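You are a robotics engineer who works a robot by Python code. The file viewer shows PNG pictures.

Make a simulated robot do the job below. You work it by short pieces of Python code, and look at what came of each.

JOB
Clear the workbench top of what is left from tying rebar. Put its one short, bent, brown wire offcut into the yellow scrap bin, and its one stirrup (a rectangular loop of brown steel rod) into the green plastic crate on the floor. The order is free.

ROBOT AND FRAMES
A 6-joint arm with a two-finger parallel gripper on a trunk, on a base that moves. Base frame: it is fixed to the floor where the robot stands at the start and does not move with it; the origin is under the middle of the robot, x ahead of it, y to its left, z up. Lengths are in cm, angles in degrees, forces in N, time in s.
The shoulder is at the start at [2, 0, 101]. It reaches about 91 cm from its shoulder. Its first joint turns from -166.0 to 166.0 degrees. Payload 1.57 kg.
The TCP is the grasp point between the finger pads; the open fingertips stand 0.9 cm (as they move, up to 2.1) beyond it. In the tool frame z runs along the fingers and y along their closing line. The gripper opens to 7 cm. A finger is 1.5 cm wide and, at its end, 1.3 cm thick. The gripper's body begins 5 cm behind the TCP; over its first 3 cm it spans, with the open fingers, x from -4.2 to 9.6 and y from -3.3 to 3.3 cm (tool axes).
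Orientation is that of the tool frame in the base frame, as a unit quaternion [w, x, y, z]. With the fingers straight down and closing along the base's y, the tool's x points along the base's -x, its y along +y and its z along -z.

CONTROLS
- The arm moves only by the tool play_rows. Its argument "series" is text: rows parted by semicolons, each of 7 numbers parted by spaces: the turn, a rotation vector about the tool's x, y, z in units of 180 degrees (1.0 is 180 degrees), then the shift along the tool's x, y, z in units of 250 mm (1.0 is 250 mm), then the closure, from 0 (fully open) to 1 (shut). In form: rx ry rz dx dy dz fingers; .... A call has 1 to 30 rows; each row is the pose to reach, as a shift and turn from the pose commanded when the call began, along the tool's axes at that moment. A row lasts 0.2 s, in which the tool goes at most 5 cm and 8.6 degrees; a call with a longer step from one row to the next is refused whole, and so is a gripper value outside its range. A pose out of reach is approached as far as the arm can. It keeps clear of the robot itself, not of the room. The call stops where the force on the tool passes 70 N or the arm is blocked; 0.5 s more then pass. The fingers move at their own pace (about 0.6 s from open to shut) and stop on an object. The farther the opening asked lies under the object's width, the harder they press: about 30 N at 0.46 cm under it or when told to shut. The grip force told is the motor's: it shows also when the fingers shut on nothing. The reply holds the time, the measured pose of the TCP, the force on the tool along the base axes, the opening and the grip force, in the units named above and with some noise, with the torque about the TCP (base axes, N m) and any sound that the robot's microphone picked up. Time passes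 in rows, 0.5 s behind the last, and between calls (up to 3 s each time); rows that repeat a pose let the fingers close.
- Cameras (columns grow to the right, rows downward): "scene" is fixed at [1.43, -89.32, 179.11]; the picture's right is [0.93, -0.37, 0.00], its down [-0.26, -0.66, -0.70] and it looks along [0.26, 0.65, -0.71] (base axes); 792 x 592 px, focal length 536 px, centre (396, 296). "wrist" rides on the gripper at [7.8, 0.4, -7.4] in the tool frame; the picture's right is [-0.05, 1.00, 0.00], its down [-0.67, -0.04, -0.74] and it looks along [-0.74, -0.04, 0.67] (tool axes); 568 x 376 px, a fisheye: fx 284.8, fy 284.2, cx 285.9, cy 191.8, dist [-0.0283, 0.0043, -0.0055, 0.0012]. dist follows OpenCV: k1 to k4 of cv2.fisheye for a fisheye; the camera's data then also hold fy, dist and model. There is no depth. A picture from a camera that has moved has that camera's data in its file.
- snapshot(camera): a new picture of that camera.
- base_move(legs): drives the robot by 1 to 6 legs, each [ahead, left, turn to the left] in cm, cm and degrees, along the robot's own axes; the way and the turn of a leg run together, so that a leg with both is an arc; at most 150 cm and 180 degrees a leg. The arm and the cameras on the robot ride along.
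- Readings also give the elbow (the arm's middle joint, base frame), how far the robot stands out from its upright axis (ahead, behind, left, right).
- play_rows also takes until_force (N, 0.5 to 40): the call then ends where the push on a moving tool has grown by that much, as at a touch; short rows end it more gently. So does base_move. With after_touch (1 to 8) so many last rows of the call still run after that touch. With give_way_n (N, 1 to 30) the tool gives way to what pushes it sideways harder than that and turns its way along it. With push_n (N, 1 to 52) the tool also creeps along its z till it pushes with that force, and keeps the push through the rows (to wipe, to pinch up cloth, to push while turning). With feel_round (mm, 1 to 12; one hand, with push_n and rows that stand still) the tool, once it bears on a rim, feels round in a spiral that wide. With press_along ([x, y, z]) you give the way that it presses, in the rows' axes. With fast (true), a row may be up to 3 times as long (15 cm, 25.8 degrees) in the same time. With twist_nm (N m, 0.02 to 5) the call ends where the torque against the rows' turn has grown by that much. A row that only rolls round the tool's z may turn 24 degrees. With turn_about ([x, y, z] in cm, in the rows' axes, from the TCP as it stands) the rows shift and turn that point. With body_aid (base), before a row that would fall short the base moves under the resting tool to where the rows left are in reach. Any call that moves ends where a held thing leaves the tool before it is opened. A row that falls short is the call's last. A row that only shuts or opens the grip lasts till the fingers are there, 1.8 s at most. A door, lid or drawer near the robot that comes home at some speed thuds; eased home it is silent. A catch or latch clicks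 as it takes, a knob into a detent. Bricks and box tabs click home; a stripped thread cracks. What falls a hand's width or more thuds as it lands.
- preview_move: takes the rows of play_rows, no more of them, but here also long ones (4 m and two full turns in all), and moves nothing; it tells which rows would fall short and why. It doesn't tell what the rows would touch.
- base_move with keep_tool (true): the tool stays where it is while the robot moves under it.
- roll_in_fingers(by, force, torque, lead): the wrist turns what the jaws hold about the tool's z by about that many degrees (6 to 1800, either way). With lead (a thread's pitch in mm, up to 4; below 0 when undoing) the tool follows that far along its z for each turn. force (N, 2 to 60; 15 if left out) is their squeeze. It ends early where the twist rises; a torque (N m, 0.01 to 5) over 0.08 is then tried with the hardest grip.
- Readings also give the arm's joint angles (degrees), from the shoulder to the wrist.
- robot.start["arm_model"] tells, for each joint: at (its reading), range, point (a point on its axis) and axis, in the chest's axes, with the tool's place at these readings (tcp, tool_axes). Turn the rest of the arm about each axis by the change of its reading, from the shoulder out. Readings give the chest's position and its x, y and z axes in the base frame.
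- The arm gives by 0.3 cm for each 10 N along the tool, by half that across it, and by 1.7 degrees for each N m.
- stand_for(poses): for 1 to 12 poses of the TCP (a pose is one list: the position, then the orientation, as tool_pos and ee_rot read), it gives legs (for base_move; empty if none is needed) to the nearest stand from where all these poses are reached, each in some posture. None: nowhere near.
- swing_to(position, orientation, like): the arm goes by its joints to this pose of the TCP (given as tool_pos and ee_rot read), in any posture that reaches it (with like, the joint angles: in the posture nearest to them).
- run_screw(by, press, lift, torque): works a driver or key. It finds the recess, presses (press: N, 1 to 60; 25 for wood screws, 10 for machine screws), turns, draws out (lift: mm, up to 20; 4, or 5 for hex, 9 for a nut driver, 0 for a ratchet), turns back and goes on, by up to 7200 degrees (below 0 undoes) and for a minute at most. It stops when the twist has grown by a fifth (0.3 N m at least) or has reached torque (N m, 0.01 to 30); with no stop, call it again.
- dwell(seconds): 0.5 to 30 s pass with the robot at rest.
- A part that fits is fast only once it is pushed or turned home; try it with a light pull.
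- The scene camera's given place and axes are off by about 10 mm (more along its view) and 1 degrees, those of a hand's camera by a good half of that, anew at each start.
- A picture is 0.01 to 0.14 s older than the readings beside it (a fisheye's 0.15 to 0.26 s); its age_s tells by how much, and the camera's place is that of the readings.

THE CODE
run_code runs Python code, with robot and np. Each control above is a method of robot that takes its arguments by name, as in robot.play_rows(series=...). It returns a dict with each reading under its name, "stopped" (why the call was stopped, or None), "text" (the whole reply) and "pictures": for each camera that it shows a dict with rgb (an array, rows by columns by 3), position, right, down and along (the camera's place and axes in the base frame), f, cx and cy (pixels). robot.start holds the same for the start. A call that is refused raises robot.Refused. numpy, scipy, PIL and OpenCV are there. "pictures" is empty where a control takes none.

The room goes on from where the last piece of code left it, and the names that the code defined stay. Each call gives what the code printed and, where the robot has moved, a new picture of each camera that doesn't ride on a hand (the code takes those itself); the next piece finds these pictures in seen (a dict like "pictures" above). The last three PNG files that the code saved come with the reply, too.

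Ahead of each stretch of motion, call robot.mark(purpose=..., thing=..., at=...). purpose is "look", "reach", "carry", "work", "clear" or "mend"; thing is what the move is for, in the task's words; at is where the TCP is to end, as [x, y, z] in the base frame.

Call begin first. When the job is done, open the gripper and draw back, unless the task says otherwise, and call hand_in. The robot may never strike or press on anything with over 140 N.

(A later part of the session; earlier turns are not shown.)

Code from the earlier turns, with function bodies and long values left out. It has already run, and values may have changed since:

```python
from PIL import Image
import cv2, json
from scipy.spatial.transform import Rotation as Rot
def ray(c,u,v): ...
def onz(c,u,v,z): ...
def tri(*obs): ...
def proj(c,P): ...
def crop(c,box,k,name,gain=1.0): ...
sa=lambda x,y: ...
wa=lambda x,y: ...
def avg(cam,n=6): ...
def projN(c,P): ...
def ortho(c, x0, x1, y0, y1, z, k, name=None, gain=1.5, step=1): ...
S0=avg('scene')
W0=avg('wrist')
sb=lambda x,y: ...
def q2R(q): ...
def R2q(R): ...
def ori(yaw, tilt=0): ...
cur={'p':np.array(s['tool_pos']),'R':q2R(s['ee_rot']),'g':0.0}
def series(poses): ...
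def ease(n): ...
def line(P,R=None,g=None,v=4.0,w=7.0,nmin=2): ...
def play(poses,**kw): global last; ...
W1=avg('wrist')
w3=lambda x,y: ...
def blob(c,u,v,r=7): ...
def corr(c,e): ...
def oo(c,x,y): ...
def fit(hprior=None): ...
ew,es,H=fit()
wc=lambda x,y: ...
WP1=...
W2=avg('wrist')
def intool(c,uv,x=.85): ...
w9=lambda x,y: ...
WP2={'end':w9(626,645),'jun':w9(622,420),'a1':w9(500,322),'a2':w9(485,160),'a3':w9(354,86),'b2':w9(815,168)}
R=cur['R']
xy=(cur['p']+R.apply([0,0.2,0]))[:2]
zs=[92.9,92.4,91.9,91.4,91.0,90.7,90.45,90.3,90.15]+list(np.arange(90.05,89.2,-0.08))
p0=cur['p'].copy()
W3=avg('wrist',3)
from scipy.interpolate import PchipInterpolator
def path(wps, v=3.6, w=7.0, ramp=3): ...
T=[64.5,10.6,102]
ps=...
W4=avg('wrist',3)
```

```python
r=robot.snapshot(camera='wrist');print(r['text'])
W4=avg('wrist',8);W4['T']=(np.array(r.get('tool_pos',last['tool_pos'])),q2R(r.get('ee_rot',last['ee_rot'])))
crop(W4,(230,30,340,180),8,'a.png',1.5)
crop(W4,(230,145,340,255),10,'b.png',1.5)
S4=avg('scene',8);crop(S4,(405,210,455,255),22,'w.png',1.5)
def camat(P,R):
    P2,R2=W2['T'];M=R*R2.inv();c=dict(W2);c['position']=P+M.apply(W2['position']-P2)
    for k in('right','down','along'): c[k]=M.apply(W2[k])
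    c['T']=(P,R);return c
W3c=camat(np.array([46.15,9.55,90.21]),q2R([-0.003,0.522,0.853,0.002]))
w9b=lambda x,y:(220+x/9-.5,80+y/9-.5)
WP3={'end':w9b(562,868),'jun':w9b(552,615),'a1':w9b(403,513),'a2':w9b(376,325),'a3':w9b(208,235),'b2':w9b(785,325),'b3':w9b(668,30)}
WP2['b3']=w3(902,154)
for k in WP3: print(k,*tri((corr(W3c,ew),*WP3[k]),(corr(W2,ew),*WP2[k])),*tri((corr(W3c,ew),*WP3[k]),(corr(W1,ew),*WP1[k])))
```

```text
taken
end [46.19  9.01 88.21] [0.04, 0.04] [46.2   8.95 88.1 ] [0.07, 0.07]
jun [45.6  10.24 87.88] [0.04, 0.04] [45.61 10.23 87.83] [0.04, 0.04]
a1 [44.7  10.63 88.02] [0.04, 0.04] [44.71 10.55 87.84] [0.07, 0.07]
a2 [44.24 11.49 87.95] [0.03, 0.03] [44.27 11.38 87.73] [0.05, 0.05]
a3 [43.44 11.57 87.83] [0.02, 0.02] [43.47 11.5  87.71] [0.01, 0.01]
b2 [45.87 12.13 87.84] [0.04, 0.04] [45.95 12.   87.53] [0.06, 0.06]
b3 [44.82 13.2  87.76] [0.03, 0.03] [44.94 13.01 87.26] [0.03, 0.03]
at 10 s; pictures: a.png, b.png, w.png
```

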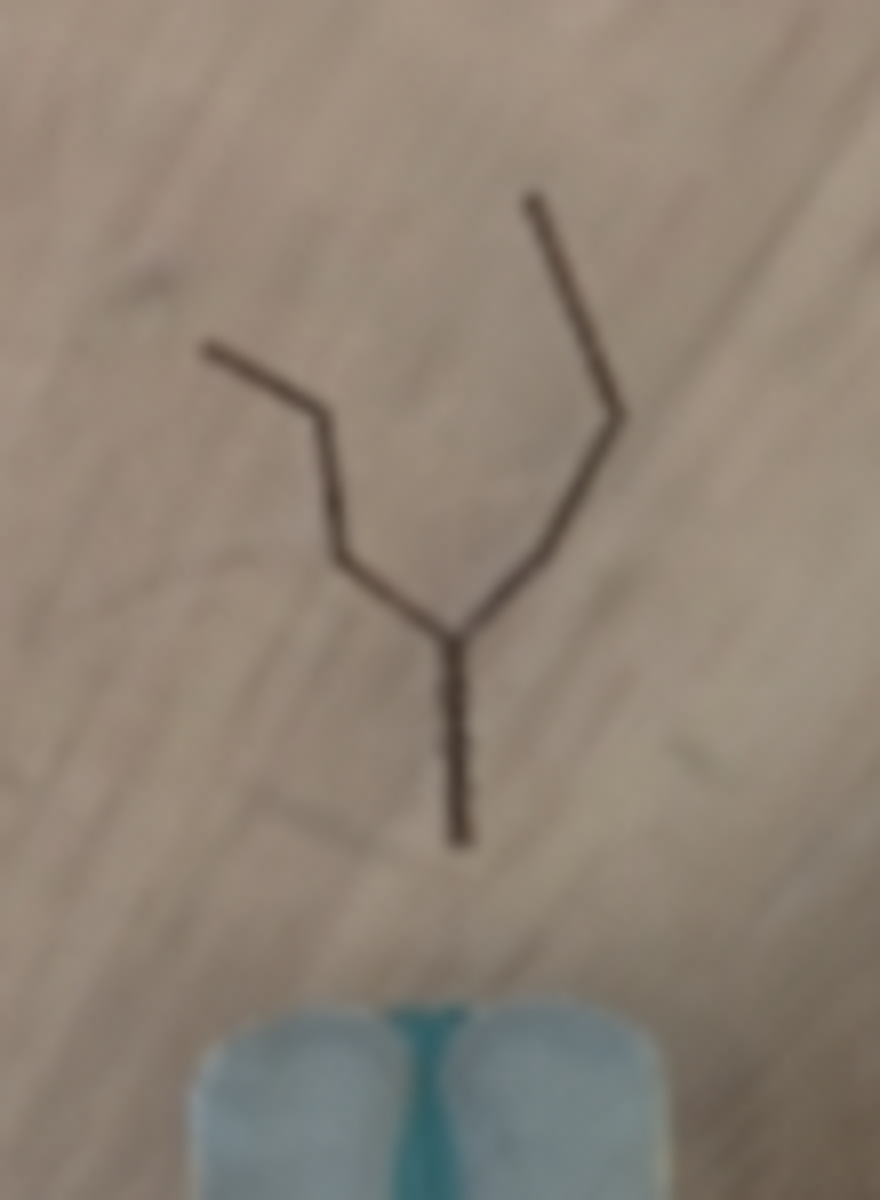

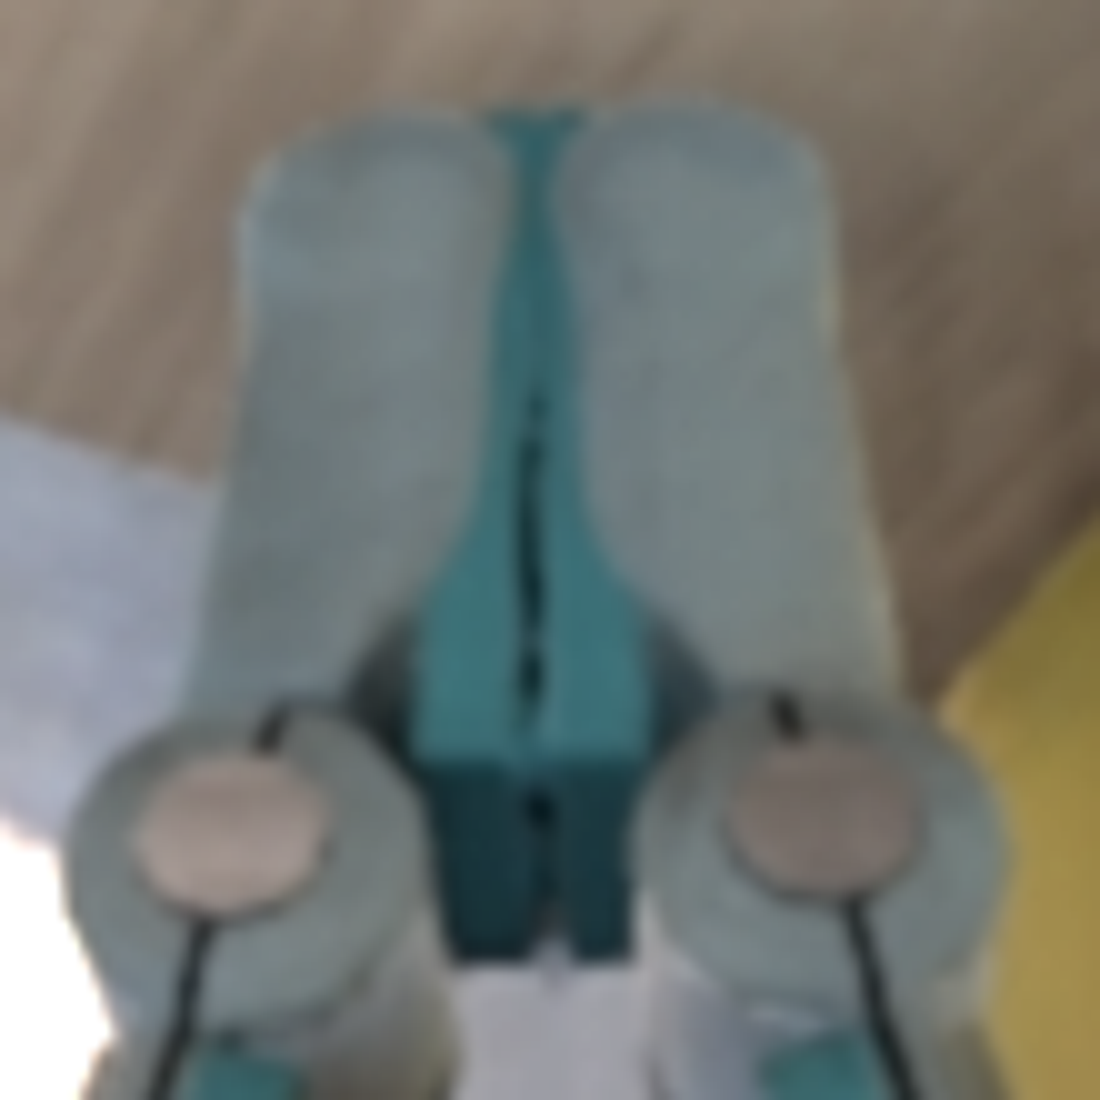

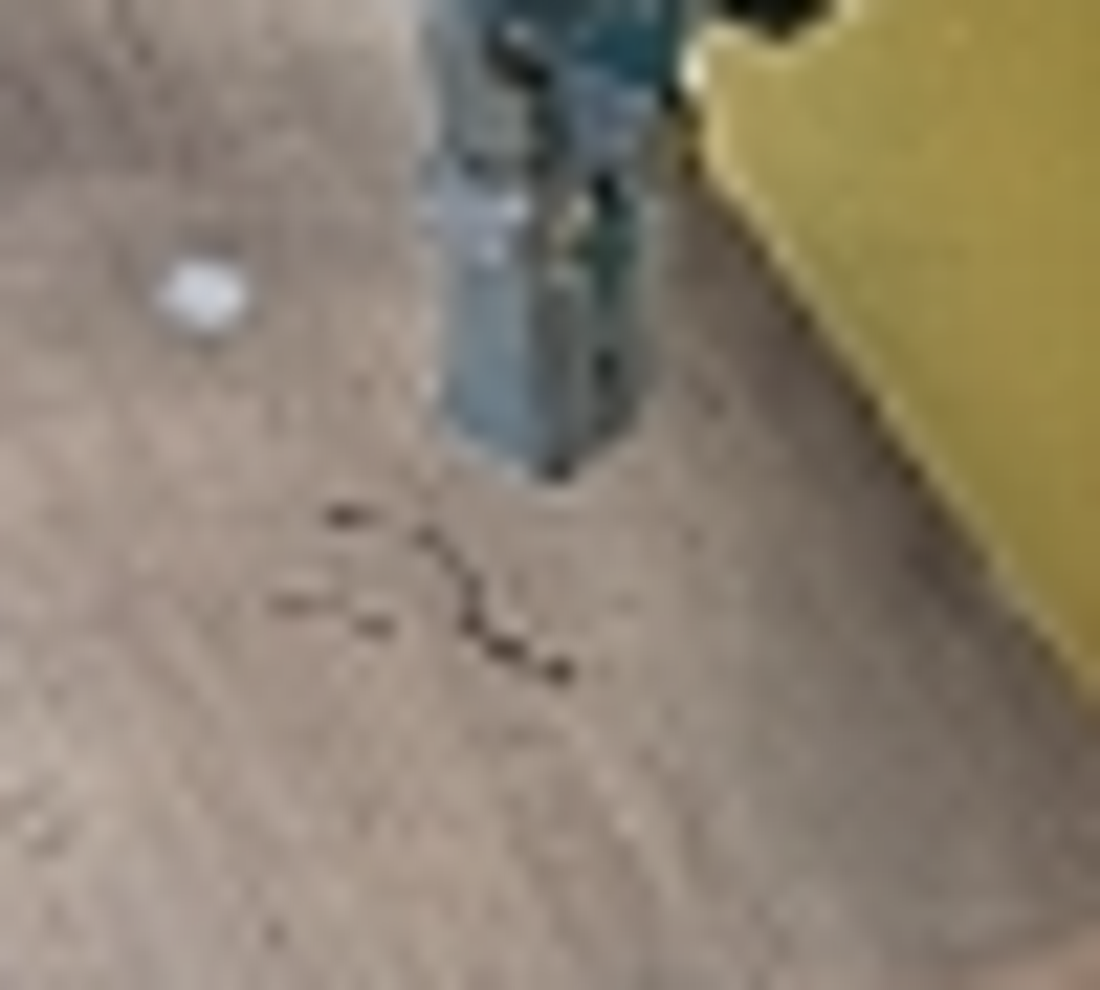

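```python
R=ori(-63);R0=cur['R'];p0=cur['p'].copy();xy=np.array([46.08,9.56]);rv=(R0.inv()*R).as_rotvec()
zs=[93.4,92.9,92.4,91.9,91.4,91.0,90.7,90.45,90.3,90.15]+list(np.arange(90.05,89.3,-0.08))
ps=[]
for i,z in enumerate(zs):
    e=min(1,(i+1)/4);ps.append((np.r_[p0[:2]+(xy-p0[:2])*e,z],R0*Rot.from_rotvec(rv*e),0.86))
robot.mark(purpose='mend',thing='wire offcut',at=[*map(float,xy),90.1])
play(ps,until_force=3)
W5=avg('wrist',3);W5['T']=(np.array(last['tool_pos']),q2R(last['ee_rot']))
crop(W5,(220,80,350,210),9,'a.png',1.5)
```

```text
clock: 13.6
tool_pos: [46.15, 9.53, 90.07]
ee_rot: [-0.001, 0.522, 0.853, 0.002]
wrist_force: [0.4, -1.7, 0.7]
moment: [-0.04, 0.0, 0.02]
gripper_width: 1.01
gripper_force: 0.1
joint angles: [-12.0, 23.0, 0.0, 113.7, 0.4, 43.1, 74.7]
elbow: [19.2, 3.9, 132.99]
joints allow a turn about the tool's z of: [90.0, -240.0]
robot x, y, heading: [-0.01, 0.02, -0.3]
stands out: [51.5, 32.5, 28.5, 28.5]
chest position: [0.19, -0.0, 100.81]
chest axes: [[1.0, 0.0, -0.0012], [0.0, 1.0, -0.001], [0.0012, 0.001, 1.0]]
stopped in row 13: the force on the tool changed by as much as was asked; the commanded pose now lies on the row's line, as far along as the tool got
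at 14 s; pictures: scene, a.png
```

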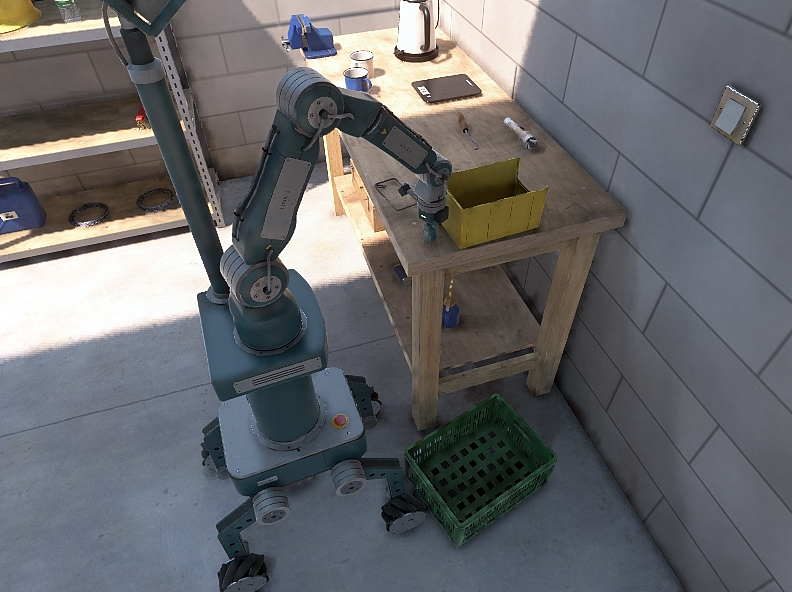

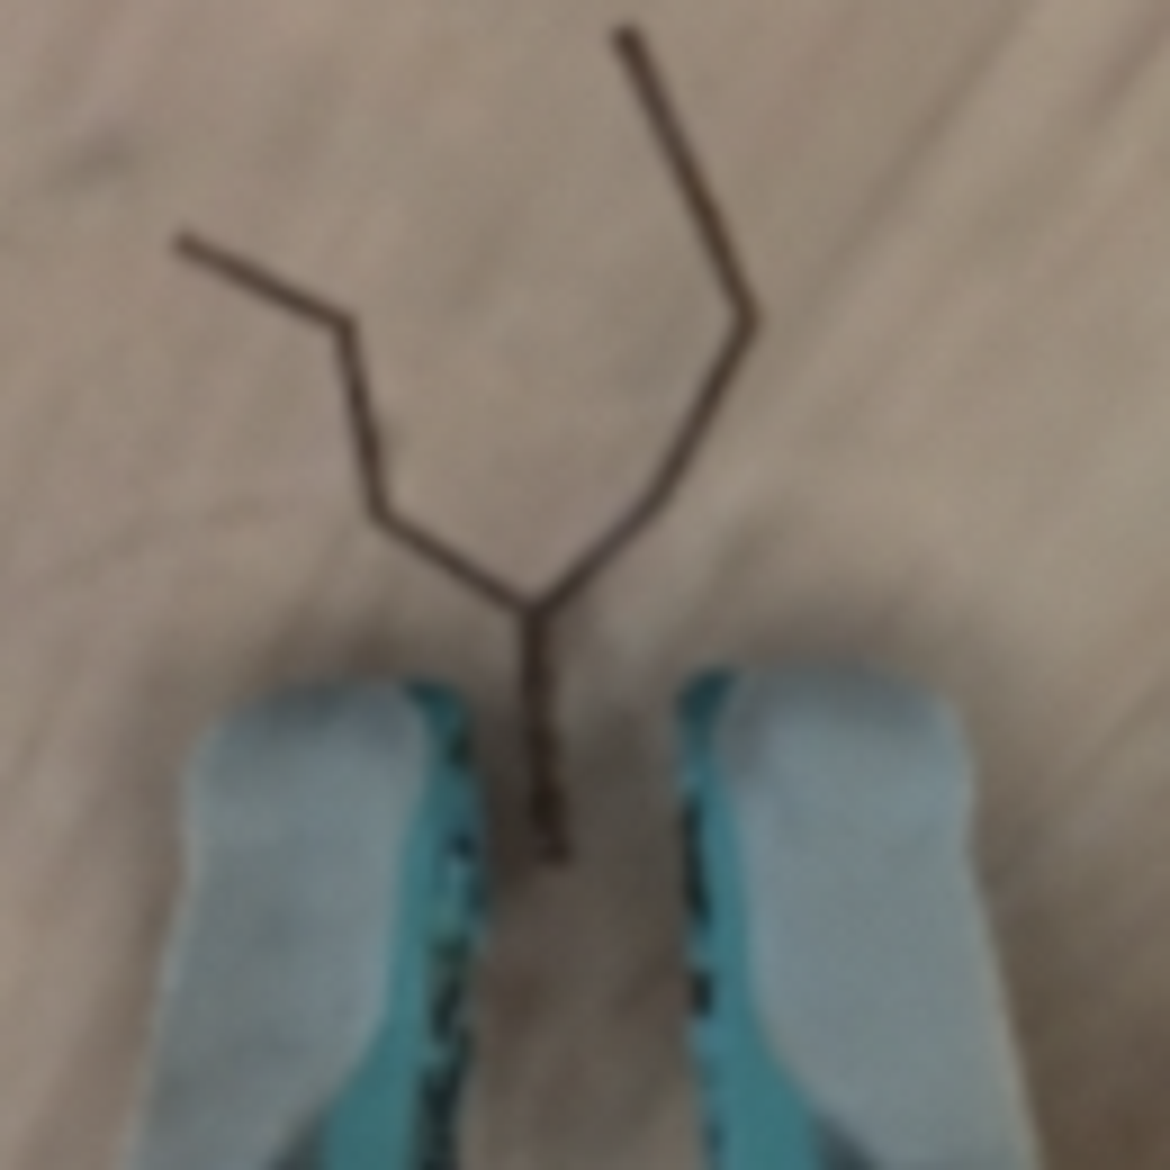

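```python
cur['R']=R;p0=cur['p'].copy()
robot.mark(purpose='mend',thing='wire offcut',at=[float(p0[0]),float(p0[1]),89.9])
q=p0+R.apply([0,-.08,.22])
play([(p0+R.apply([0,-.08,.12]),R,0.92),(q,R,0.99),(q,R,0.99),(q,R,0.99),(q,R,0.99)])
W5=avg('wrist',4)
crop(W5,(220,80,350,210),9,'a.png',1.5)
```

```text
clock: 14.8
tool_pos: [46.05, 9.55, 90.2]
ee_rot: [-0.001, 0.522, 0.853, 0.002]
wrist_force: [-0.9, 0.1, 6.2]
mean force: [-0.5, 0.21, 6.25]
moment: [0.04, 0.03, 0.01]
gripper_width: 0.0
gripper_force: 24.0
joint angles: [-12.1, 23.0, 0.0, 113.9, 0.3, 43.0, 74.8]
elbow: [19.2, 3.9, 132.86]
joints allow a turn about the tool's z of: [90.0, -240.0]
robot x, y, heading: [-0.01, 0.02, -0.3]
stands out: [51.4, 32.5, 28.5, 28.5]
chest position: [0.17, -0.0, 100.81]
chest axes: [[1.0, 0.0, -0.001], [0.0, 1.0, -0.001], [0.001, 0.001, 1.0]]
at 15 s; pictures: scene, a.png
```

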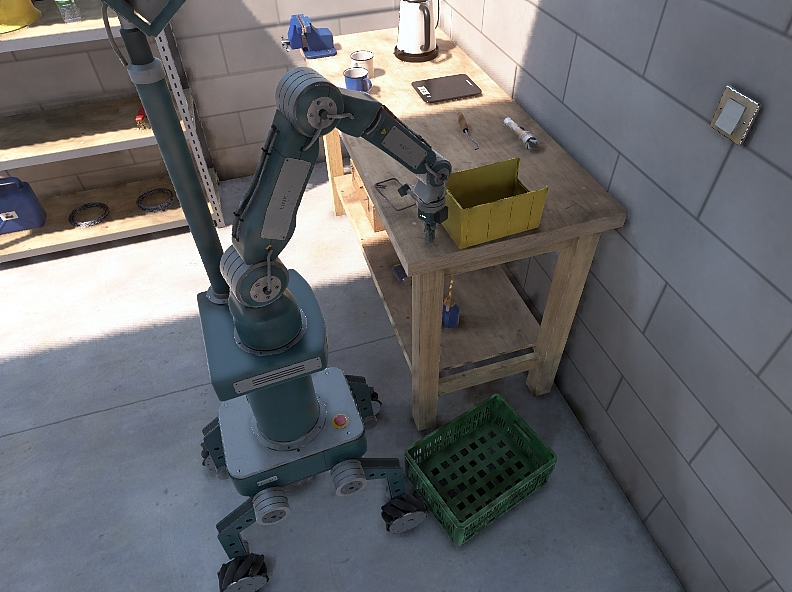

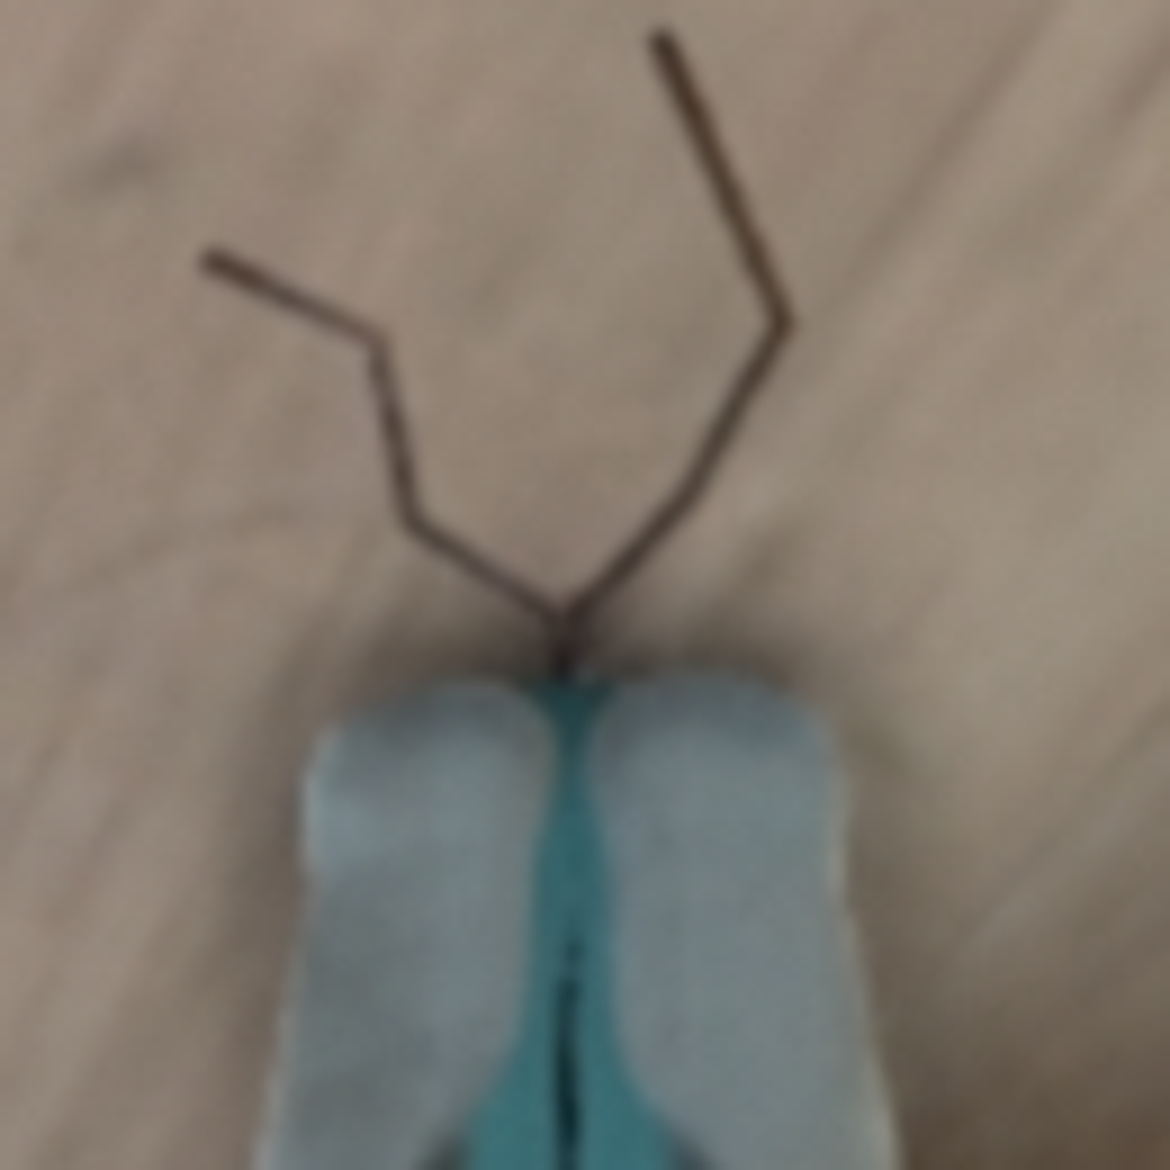

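```python
q=cur['p'].copy()
play([(q,R,0.92),(q,R,0.92),(q,R,0.978),(q,R,0.978),(q,R,0.978)])
W5=avg('wrist',4)
crop(W5,(220,80,350,210),9,'a.png',1.5)
```

```text
clock: 18.3
tool_pos: [46.09, 9.56, 90.24]
ee_rot: [-0.002, 0.523, 0.852, 0.0]
wrist_force: [0.1, 0.9, 0.0]
mean force: [0.09, 0.03, 0.13]
moment: [0.02, -0.01, 0.02]
gripper_width: 0.2
gripper_force: 0.0
joint angles: [-12.0, 23.0, 0.0, 113.7, 0.4, 43.4, 74.7]
elbow: [19.18, 3.74, 133.06]
joints allow a turn about the tool's z of: [90.0, -240.0]
robot x, y, heading: [-0.01, 0.02, -0.3]
stands out: [51.5, 32.5, 28.5, 28.5]
chest position: [0.19, 0.01, 100.81]
chest axes: [[1.0, 0.0, -0.0012], [0.0, 1.0, -0.0011], [0.0012, 0.0011, 1.0]]
at 18 s; pictures: scene, a.png
```

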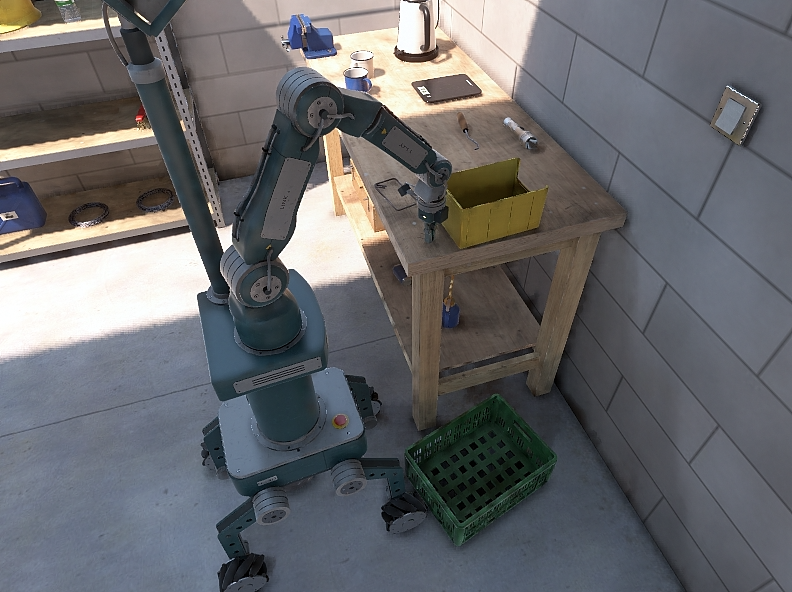

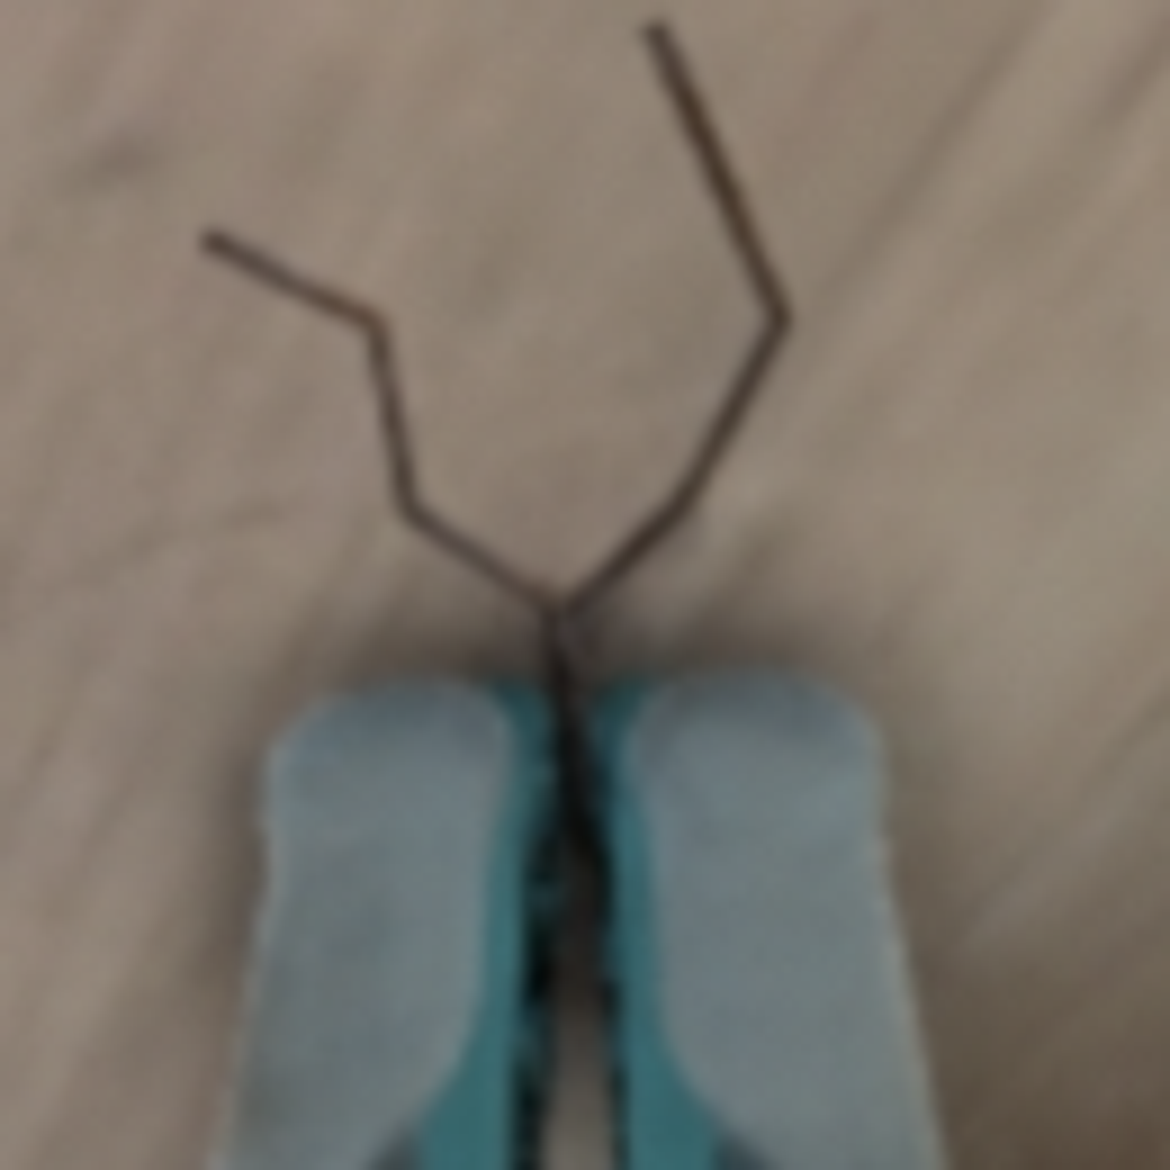

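```python
cur['p']=np.array([46.09,9.55,90.2]);q=cur['p']+[0,0,-.2]
W5a=W5
play([(cur['p']+[0,0,-.05],R,0.92),(q,R,0.92),(q,R,0.984),(q,R,0.984),(q,R,0.984)])
W5=avg('wrist',4)
crop(W5,(220,80,350,210),9,'a.png',1.5)
```

```text
clock: 19.7
tool_pos: [46.0, 9.44, 90.14]
ee_rot: [-0.001, 0.522, 0.853, 0.001]
wrist_force: [-0.3, 0.2, 11.9]
mean force: [-0.5, -0.12, 9.89]
moment: [0.02, -0.04, -0.07]
gripper_width: 0.01
gripper_force: 24.2
joint angles: [-12.0, 23.1, 0.0, 113.8, 0.3, 43.0, 74.8]
elbow: [19.24, 3.47, 132.76]
joints allow a turn about the tool's z of: [90.0, -240.0]
robot x, y, heading: [-0.01, 0.02, -0.3]
stands out: [51.4, 32.5, 28.5, 28.5]
chest position: [0.15, -0.0, 100.81]
chest axes: [[1.0, 0.0, -0.0008], [0.0, 1.0, -0.001], [0.0008, 0.001, 1.0]]
at 20 s; pictures: scene, a.png
```

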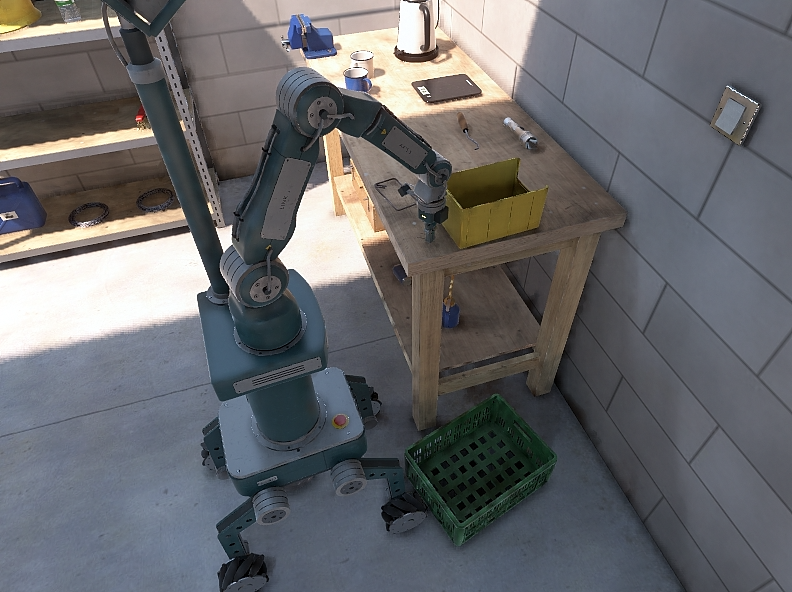

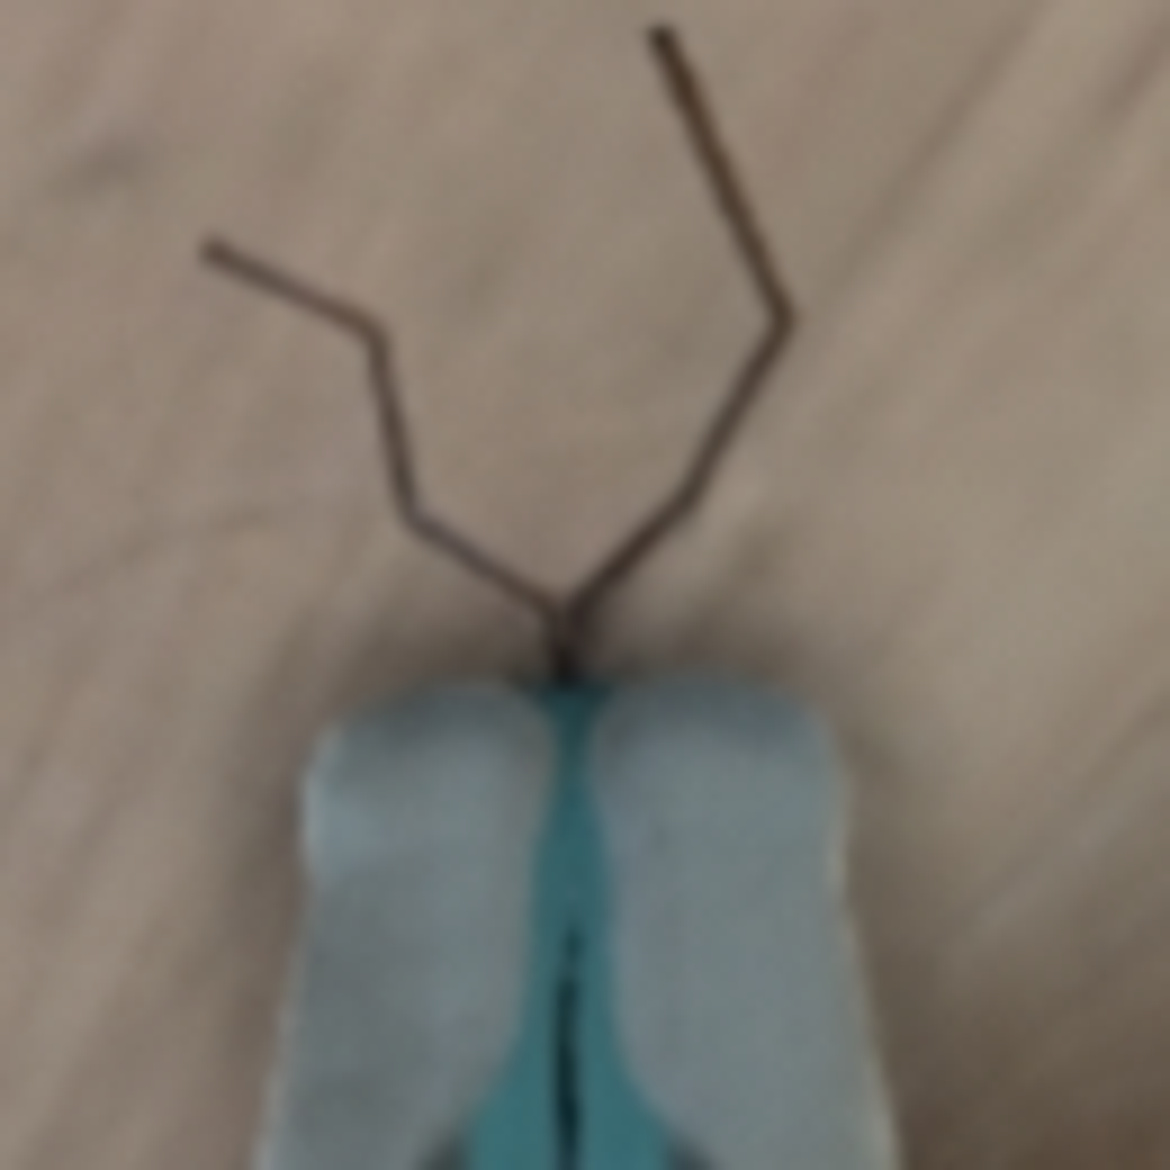

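```python
q=cur['p'].copy()
robot.mark(purpose='carry',thing='wire offcut',at=[64.5,10.6,92.3])
play([(q+[0,0,d],R,0.984) for d in(.15,.35,.6,.9,1.3,1.7,2.0)])
W6=avg('wrist',4);W6['T']=(np.array(last['tool_pos']),q2R(last['ee_rot']))
crop(W6,(220,60,350,190),9,'a.png',1.5)
```

```text
clock: 21.0
tool_pos: [46.13, 9.44, 90.9]
ee_rot: [-0.001, 0.522, 0.853, 0.0]
wrist_force: [-0.1, 0.1, 0.0]
moment: [-0.01, -0.01, 0.02]
gripper_width: 0.01
gripper_force: 19.6
joint angles: [-12.0, 22.2, 0.0, 113.4, 0.2, 44.4, 74.8]
elbow: [18.67, 3.72, 133.13]
joints allow a turn about the tool's z of: [90.0, -240.0]
robot x, y, heading: [-0.01, 0.02, -0.3]
stands out: [51.4, 32.5, 28.5, 28.5]
chest position: [0.19, 0.01, 100.81]
chest axes: [[1.0, 0.0, -0.0012], [0.0, 1.0, -0.0011], [0.0012, 0.0011, 1.0]]
stopped in row 6: the held thing left the tool; the commanded pose is now the measured one
at 21 s; pictures: scene, a.png
```

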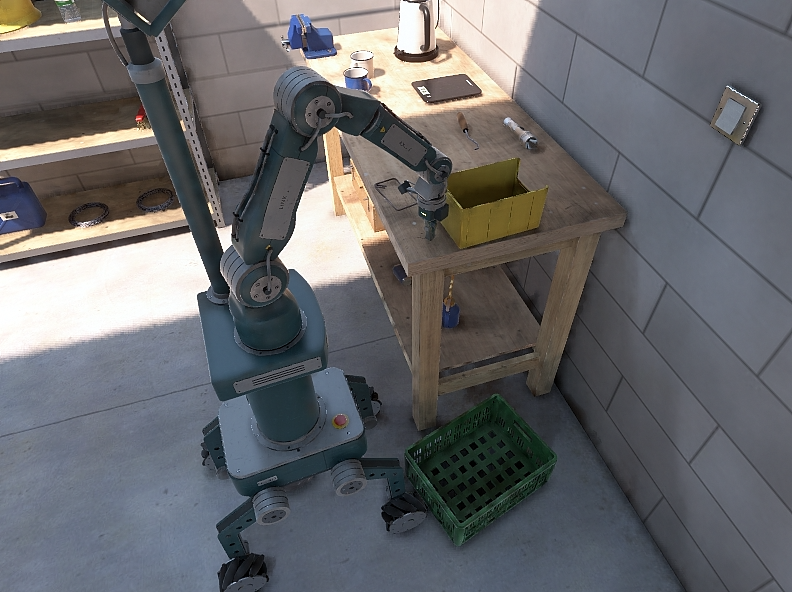

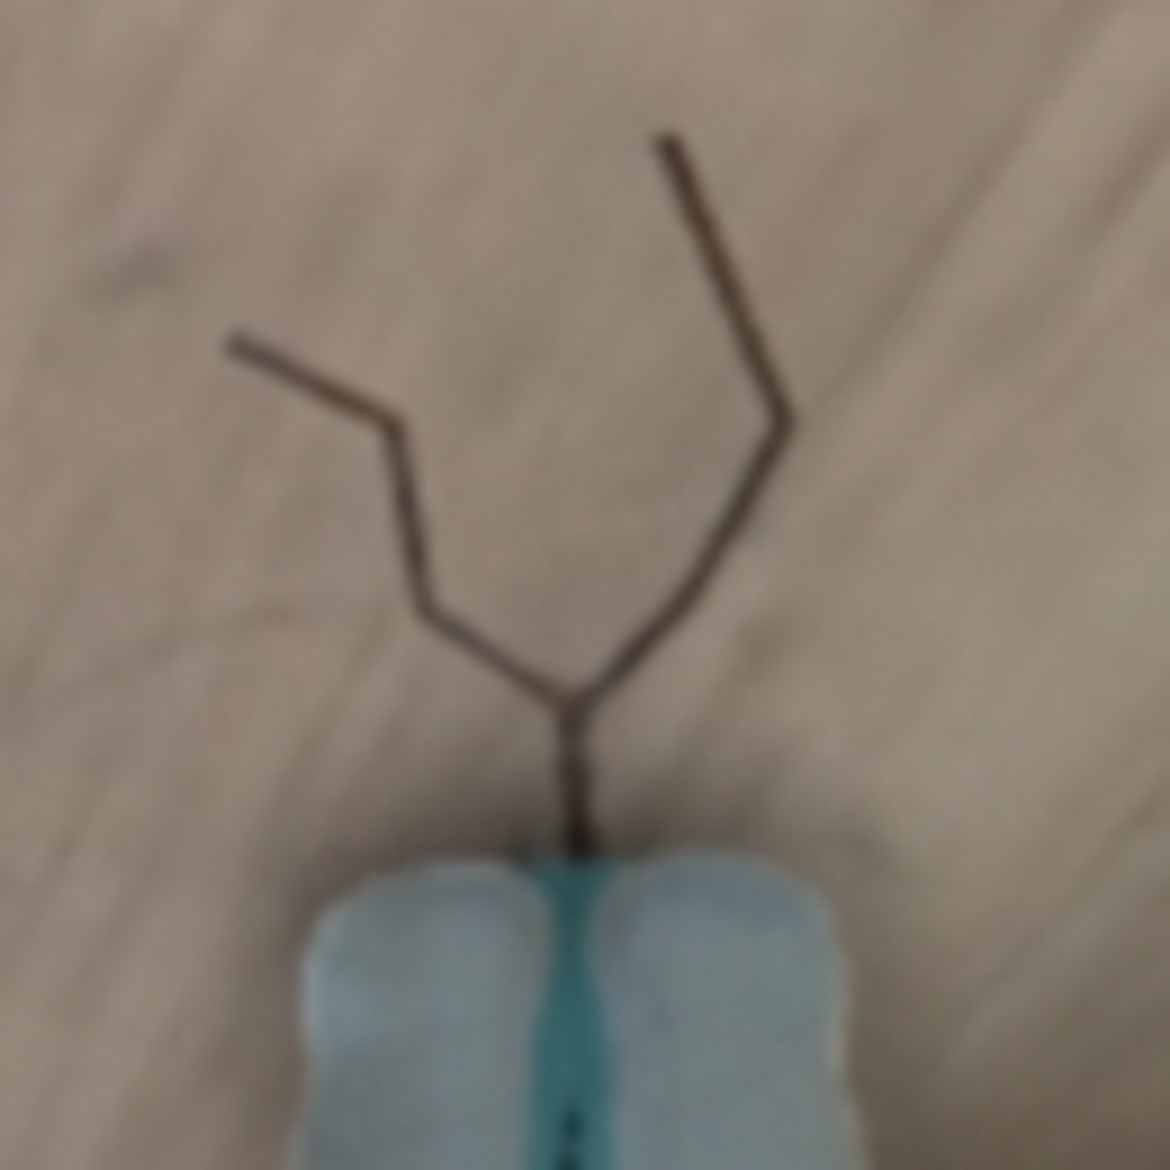

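```python
WP3['b1']=w9b(680,505)
c3=corr(W3c,ew)
# fingertip plane in that picture
for uv in [w9b(440,683),w9b(710,670)]: print('tip',intool(W3c,uv,.75))
order=['end','jun','a1','a2','a3',None,'jun','b1','b2','b3']
for hh in (88.0,88.2):
    print(hh,{k:W3c['T'][1].inv().apply(onz(c3,*v,hh)-W3c['T'][0]) for k,v in WP3.items()})
G={k:onz(c3,*v,H+.1) for k,v in WP3.items()}
def overlay(c,e,box,k,pts,name,gain=1.5):
    a=np.array(Image.fromarray(np.clip(c['rgb']*gain,0,255).astype(np.uint8)).crop(box).resize(((box[2]-box[0])*k,(box[3]-box[1])*k),Image.BICUBIC))
    for P in pts:
        u=(proj(corr(c,e),P)-box[:2]+.5)*k;cv2.circle(a,(int(u[0]),int(u[1])),4,(0,255,0),-1)
    Image.fromarray(a).save(name)
overlay(S0,es,(410,226,438,246),40,G.values(),'a.png')
overlay(W0,ew,(170,108,205,135),30,G.values(),'b.png')
overlay(W1,ew,(255,55,325,125),14,G.values(),'w.png')
```

```text
tip [ 0.75 -0.66  1.98]
tip [0.75 0.59 2.01]
88.0 {'end': array([-0.73, -0.19,  2.2 ]), 'jun': array([ 0.94, -0.13,  2.22]), 'a1': array([ 1.58, -0.76,  2.22]), 'a2': array([ 2.6 , -0.78,  2.23]), 'a3': array([ 3.1 , -1.43,  2.23]), 'b2': array([2.51, 0.95, 2.23]), 'b3': array([3.95, 0.51, 2.24]), 'b1': array([1.56, 0.48, 2.22])}
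88.2 {'end': array([-0.53, -0.17,  2.01]), 'jun': array([ 1.11, -0.12,  2.02]), 'a1': array([ 1.73, -0.74,  2.02]), 'a2': array([ 2.73, -0.75,  2.03]), 'a3': array([ 3.22, -1.39,  2.03]), 'b2': array([2.65, 0.94, 2.03]), 'b3': array([4.05, 0.51, 2.04]), 'b1': array([1.71, 0.48, 2.02])}
at 21 s; pictures: a.png, b.png, w.png
```

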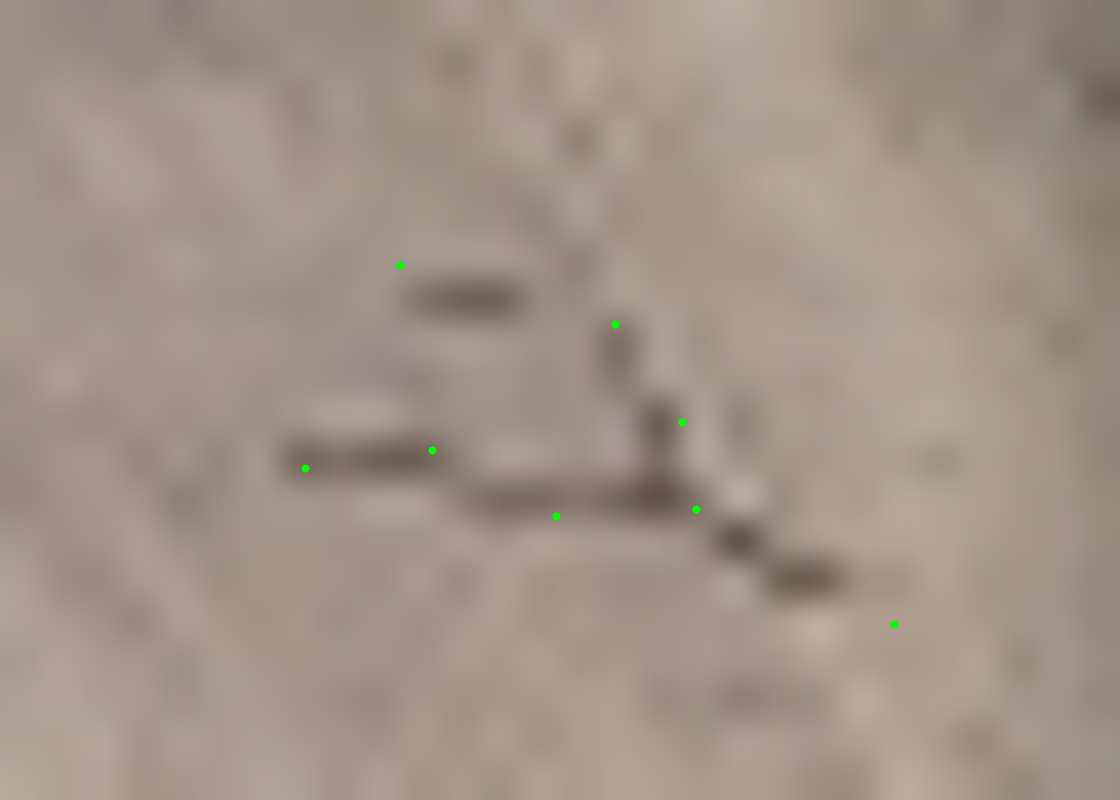

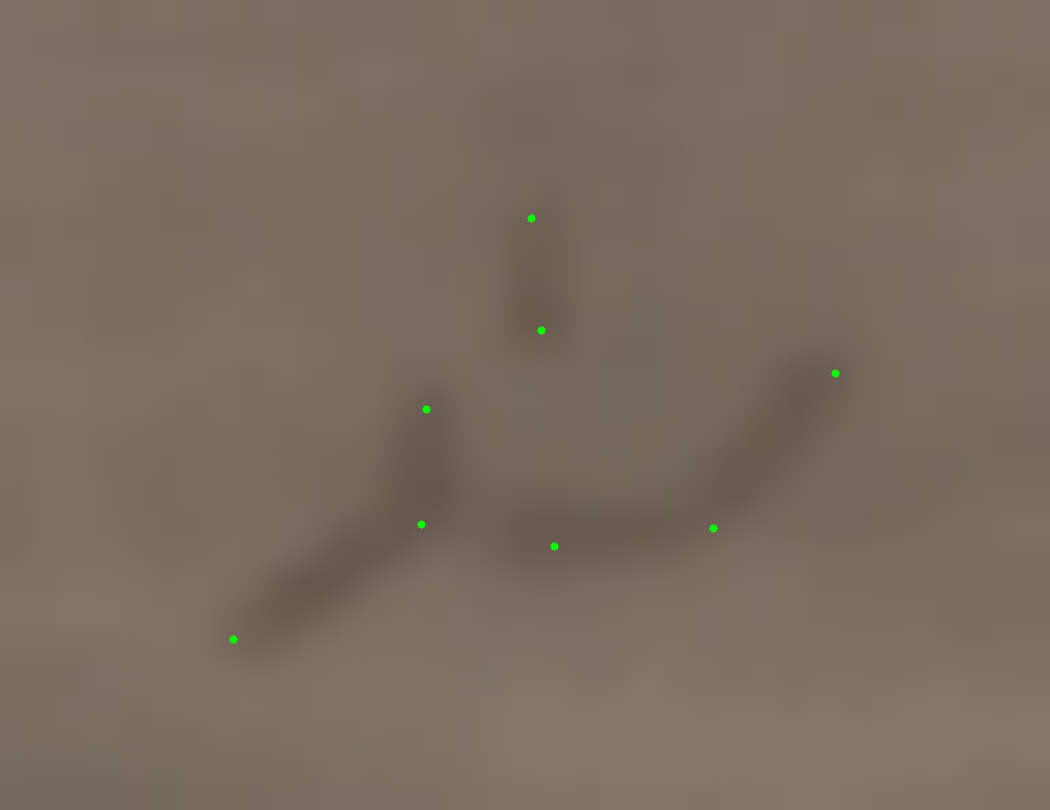

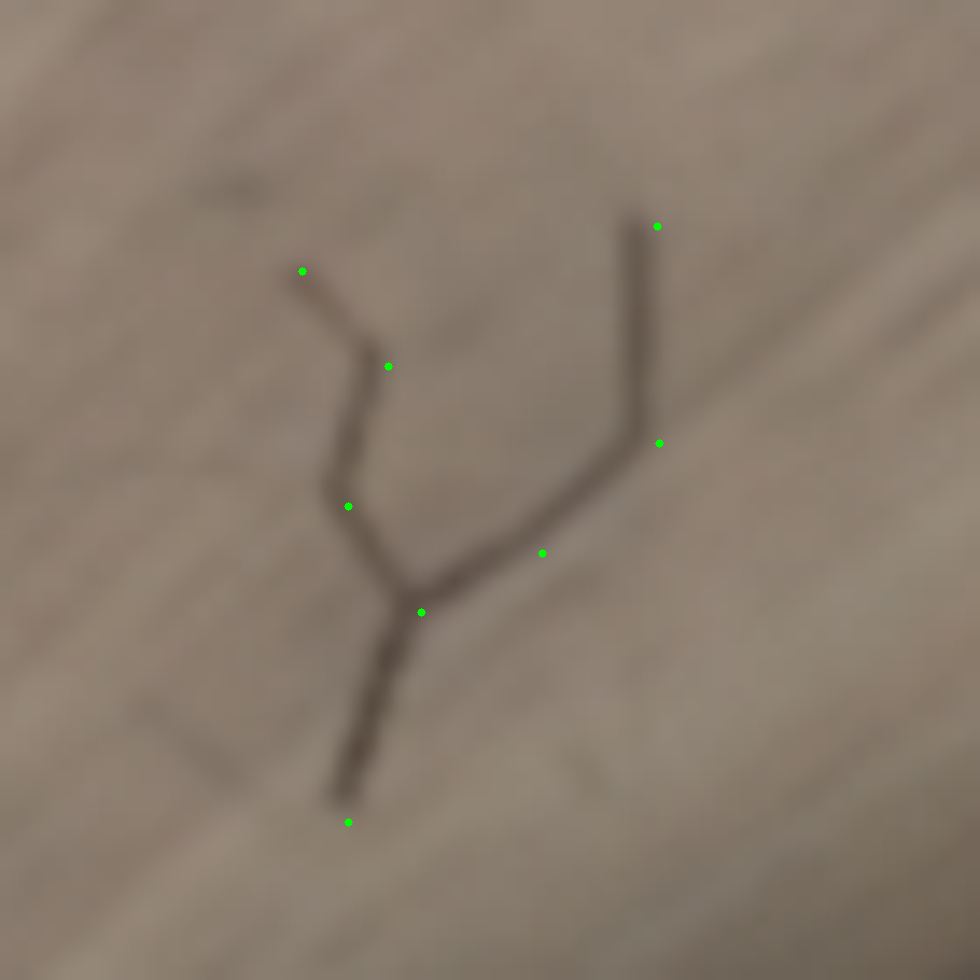

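```python
cur['R']=R;p0=cur['p'].copy();d=R.apply([1.9,0.10,0])
ps=[(p0+d*e+[0,0,dz],R,0.63) for e,dz in[(.15,.1),(.4,.15),(.65,.15),(.88,.05),(1,-.1),(1,-.3),(1,-.5)]]
ps+=[(p0+d+[0,0,-z],R,0.63) for z in np.arange(.62,1.5,.08)]
robot.mark(purpose='mend',thing='wire offcut',at=[float((p0+d)[0]),float((p0+d)[1]),90.15])
play(ps,until_force=3)
W7=avg('wrist',5);W7['T']=(np.array(last['tool_pos']),q2R(last['ee_rot']))
crop(W7,(220,110,350,230),9,'a.png',1.5)
```

```text
clock: 24.0
tool_pos: [45.25, 11.27, 90.03]
ee_rot: [-0.001, 0.522, 0.853, 0.0]
wrist_force: [1.1, -0.2, 0.8]
moment: [-0.03, -0.02, -0.01]
gripper_width: 2.59
gripper_force: 0.3
joint angles: [-14.5, 22.6, 0.0, 114.5, 0.1, 42.9, 77.3]
elbow: [18.71, 4.51, 133.19]
joints allow a turn about the tool's z of: [90.0, -250.0]
robot x, y, heading: [-0.01, 0.02, -0.3]
stands out: [50.8, 32.5, 28.5, 28.5]
chest position: [0.19, 0.01, 100.81]
chest axes: [[1.0, 0.0, -0.0012], [0.0, 1.0, -0.0011], [0.0012, 0.0011, 1.0]]
stopped in row 13: the force on the tool changed by as much as was asked; the commanded pose now lies on the row's line, as far along as the tool got
at 24 s; pictures: scene, a.png
```

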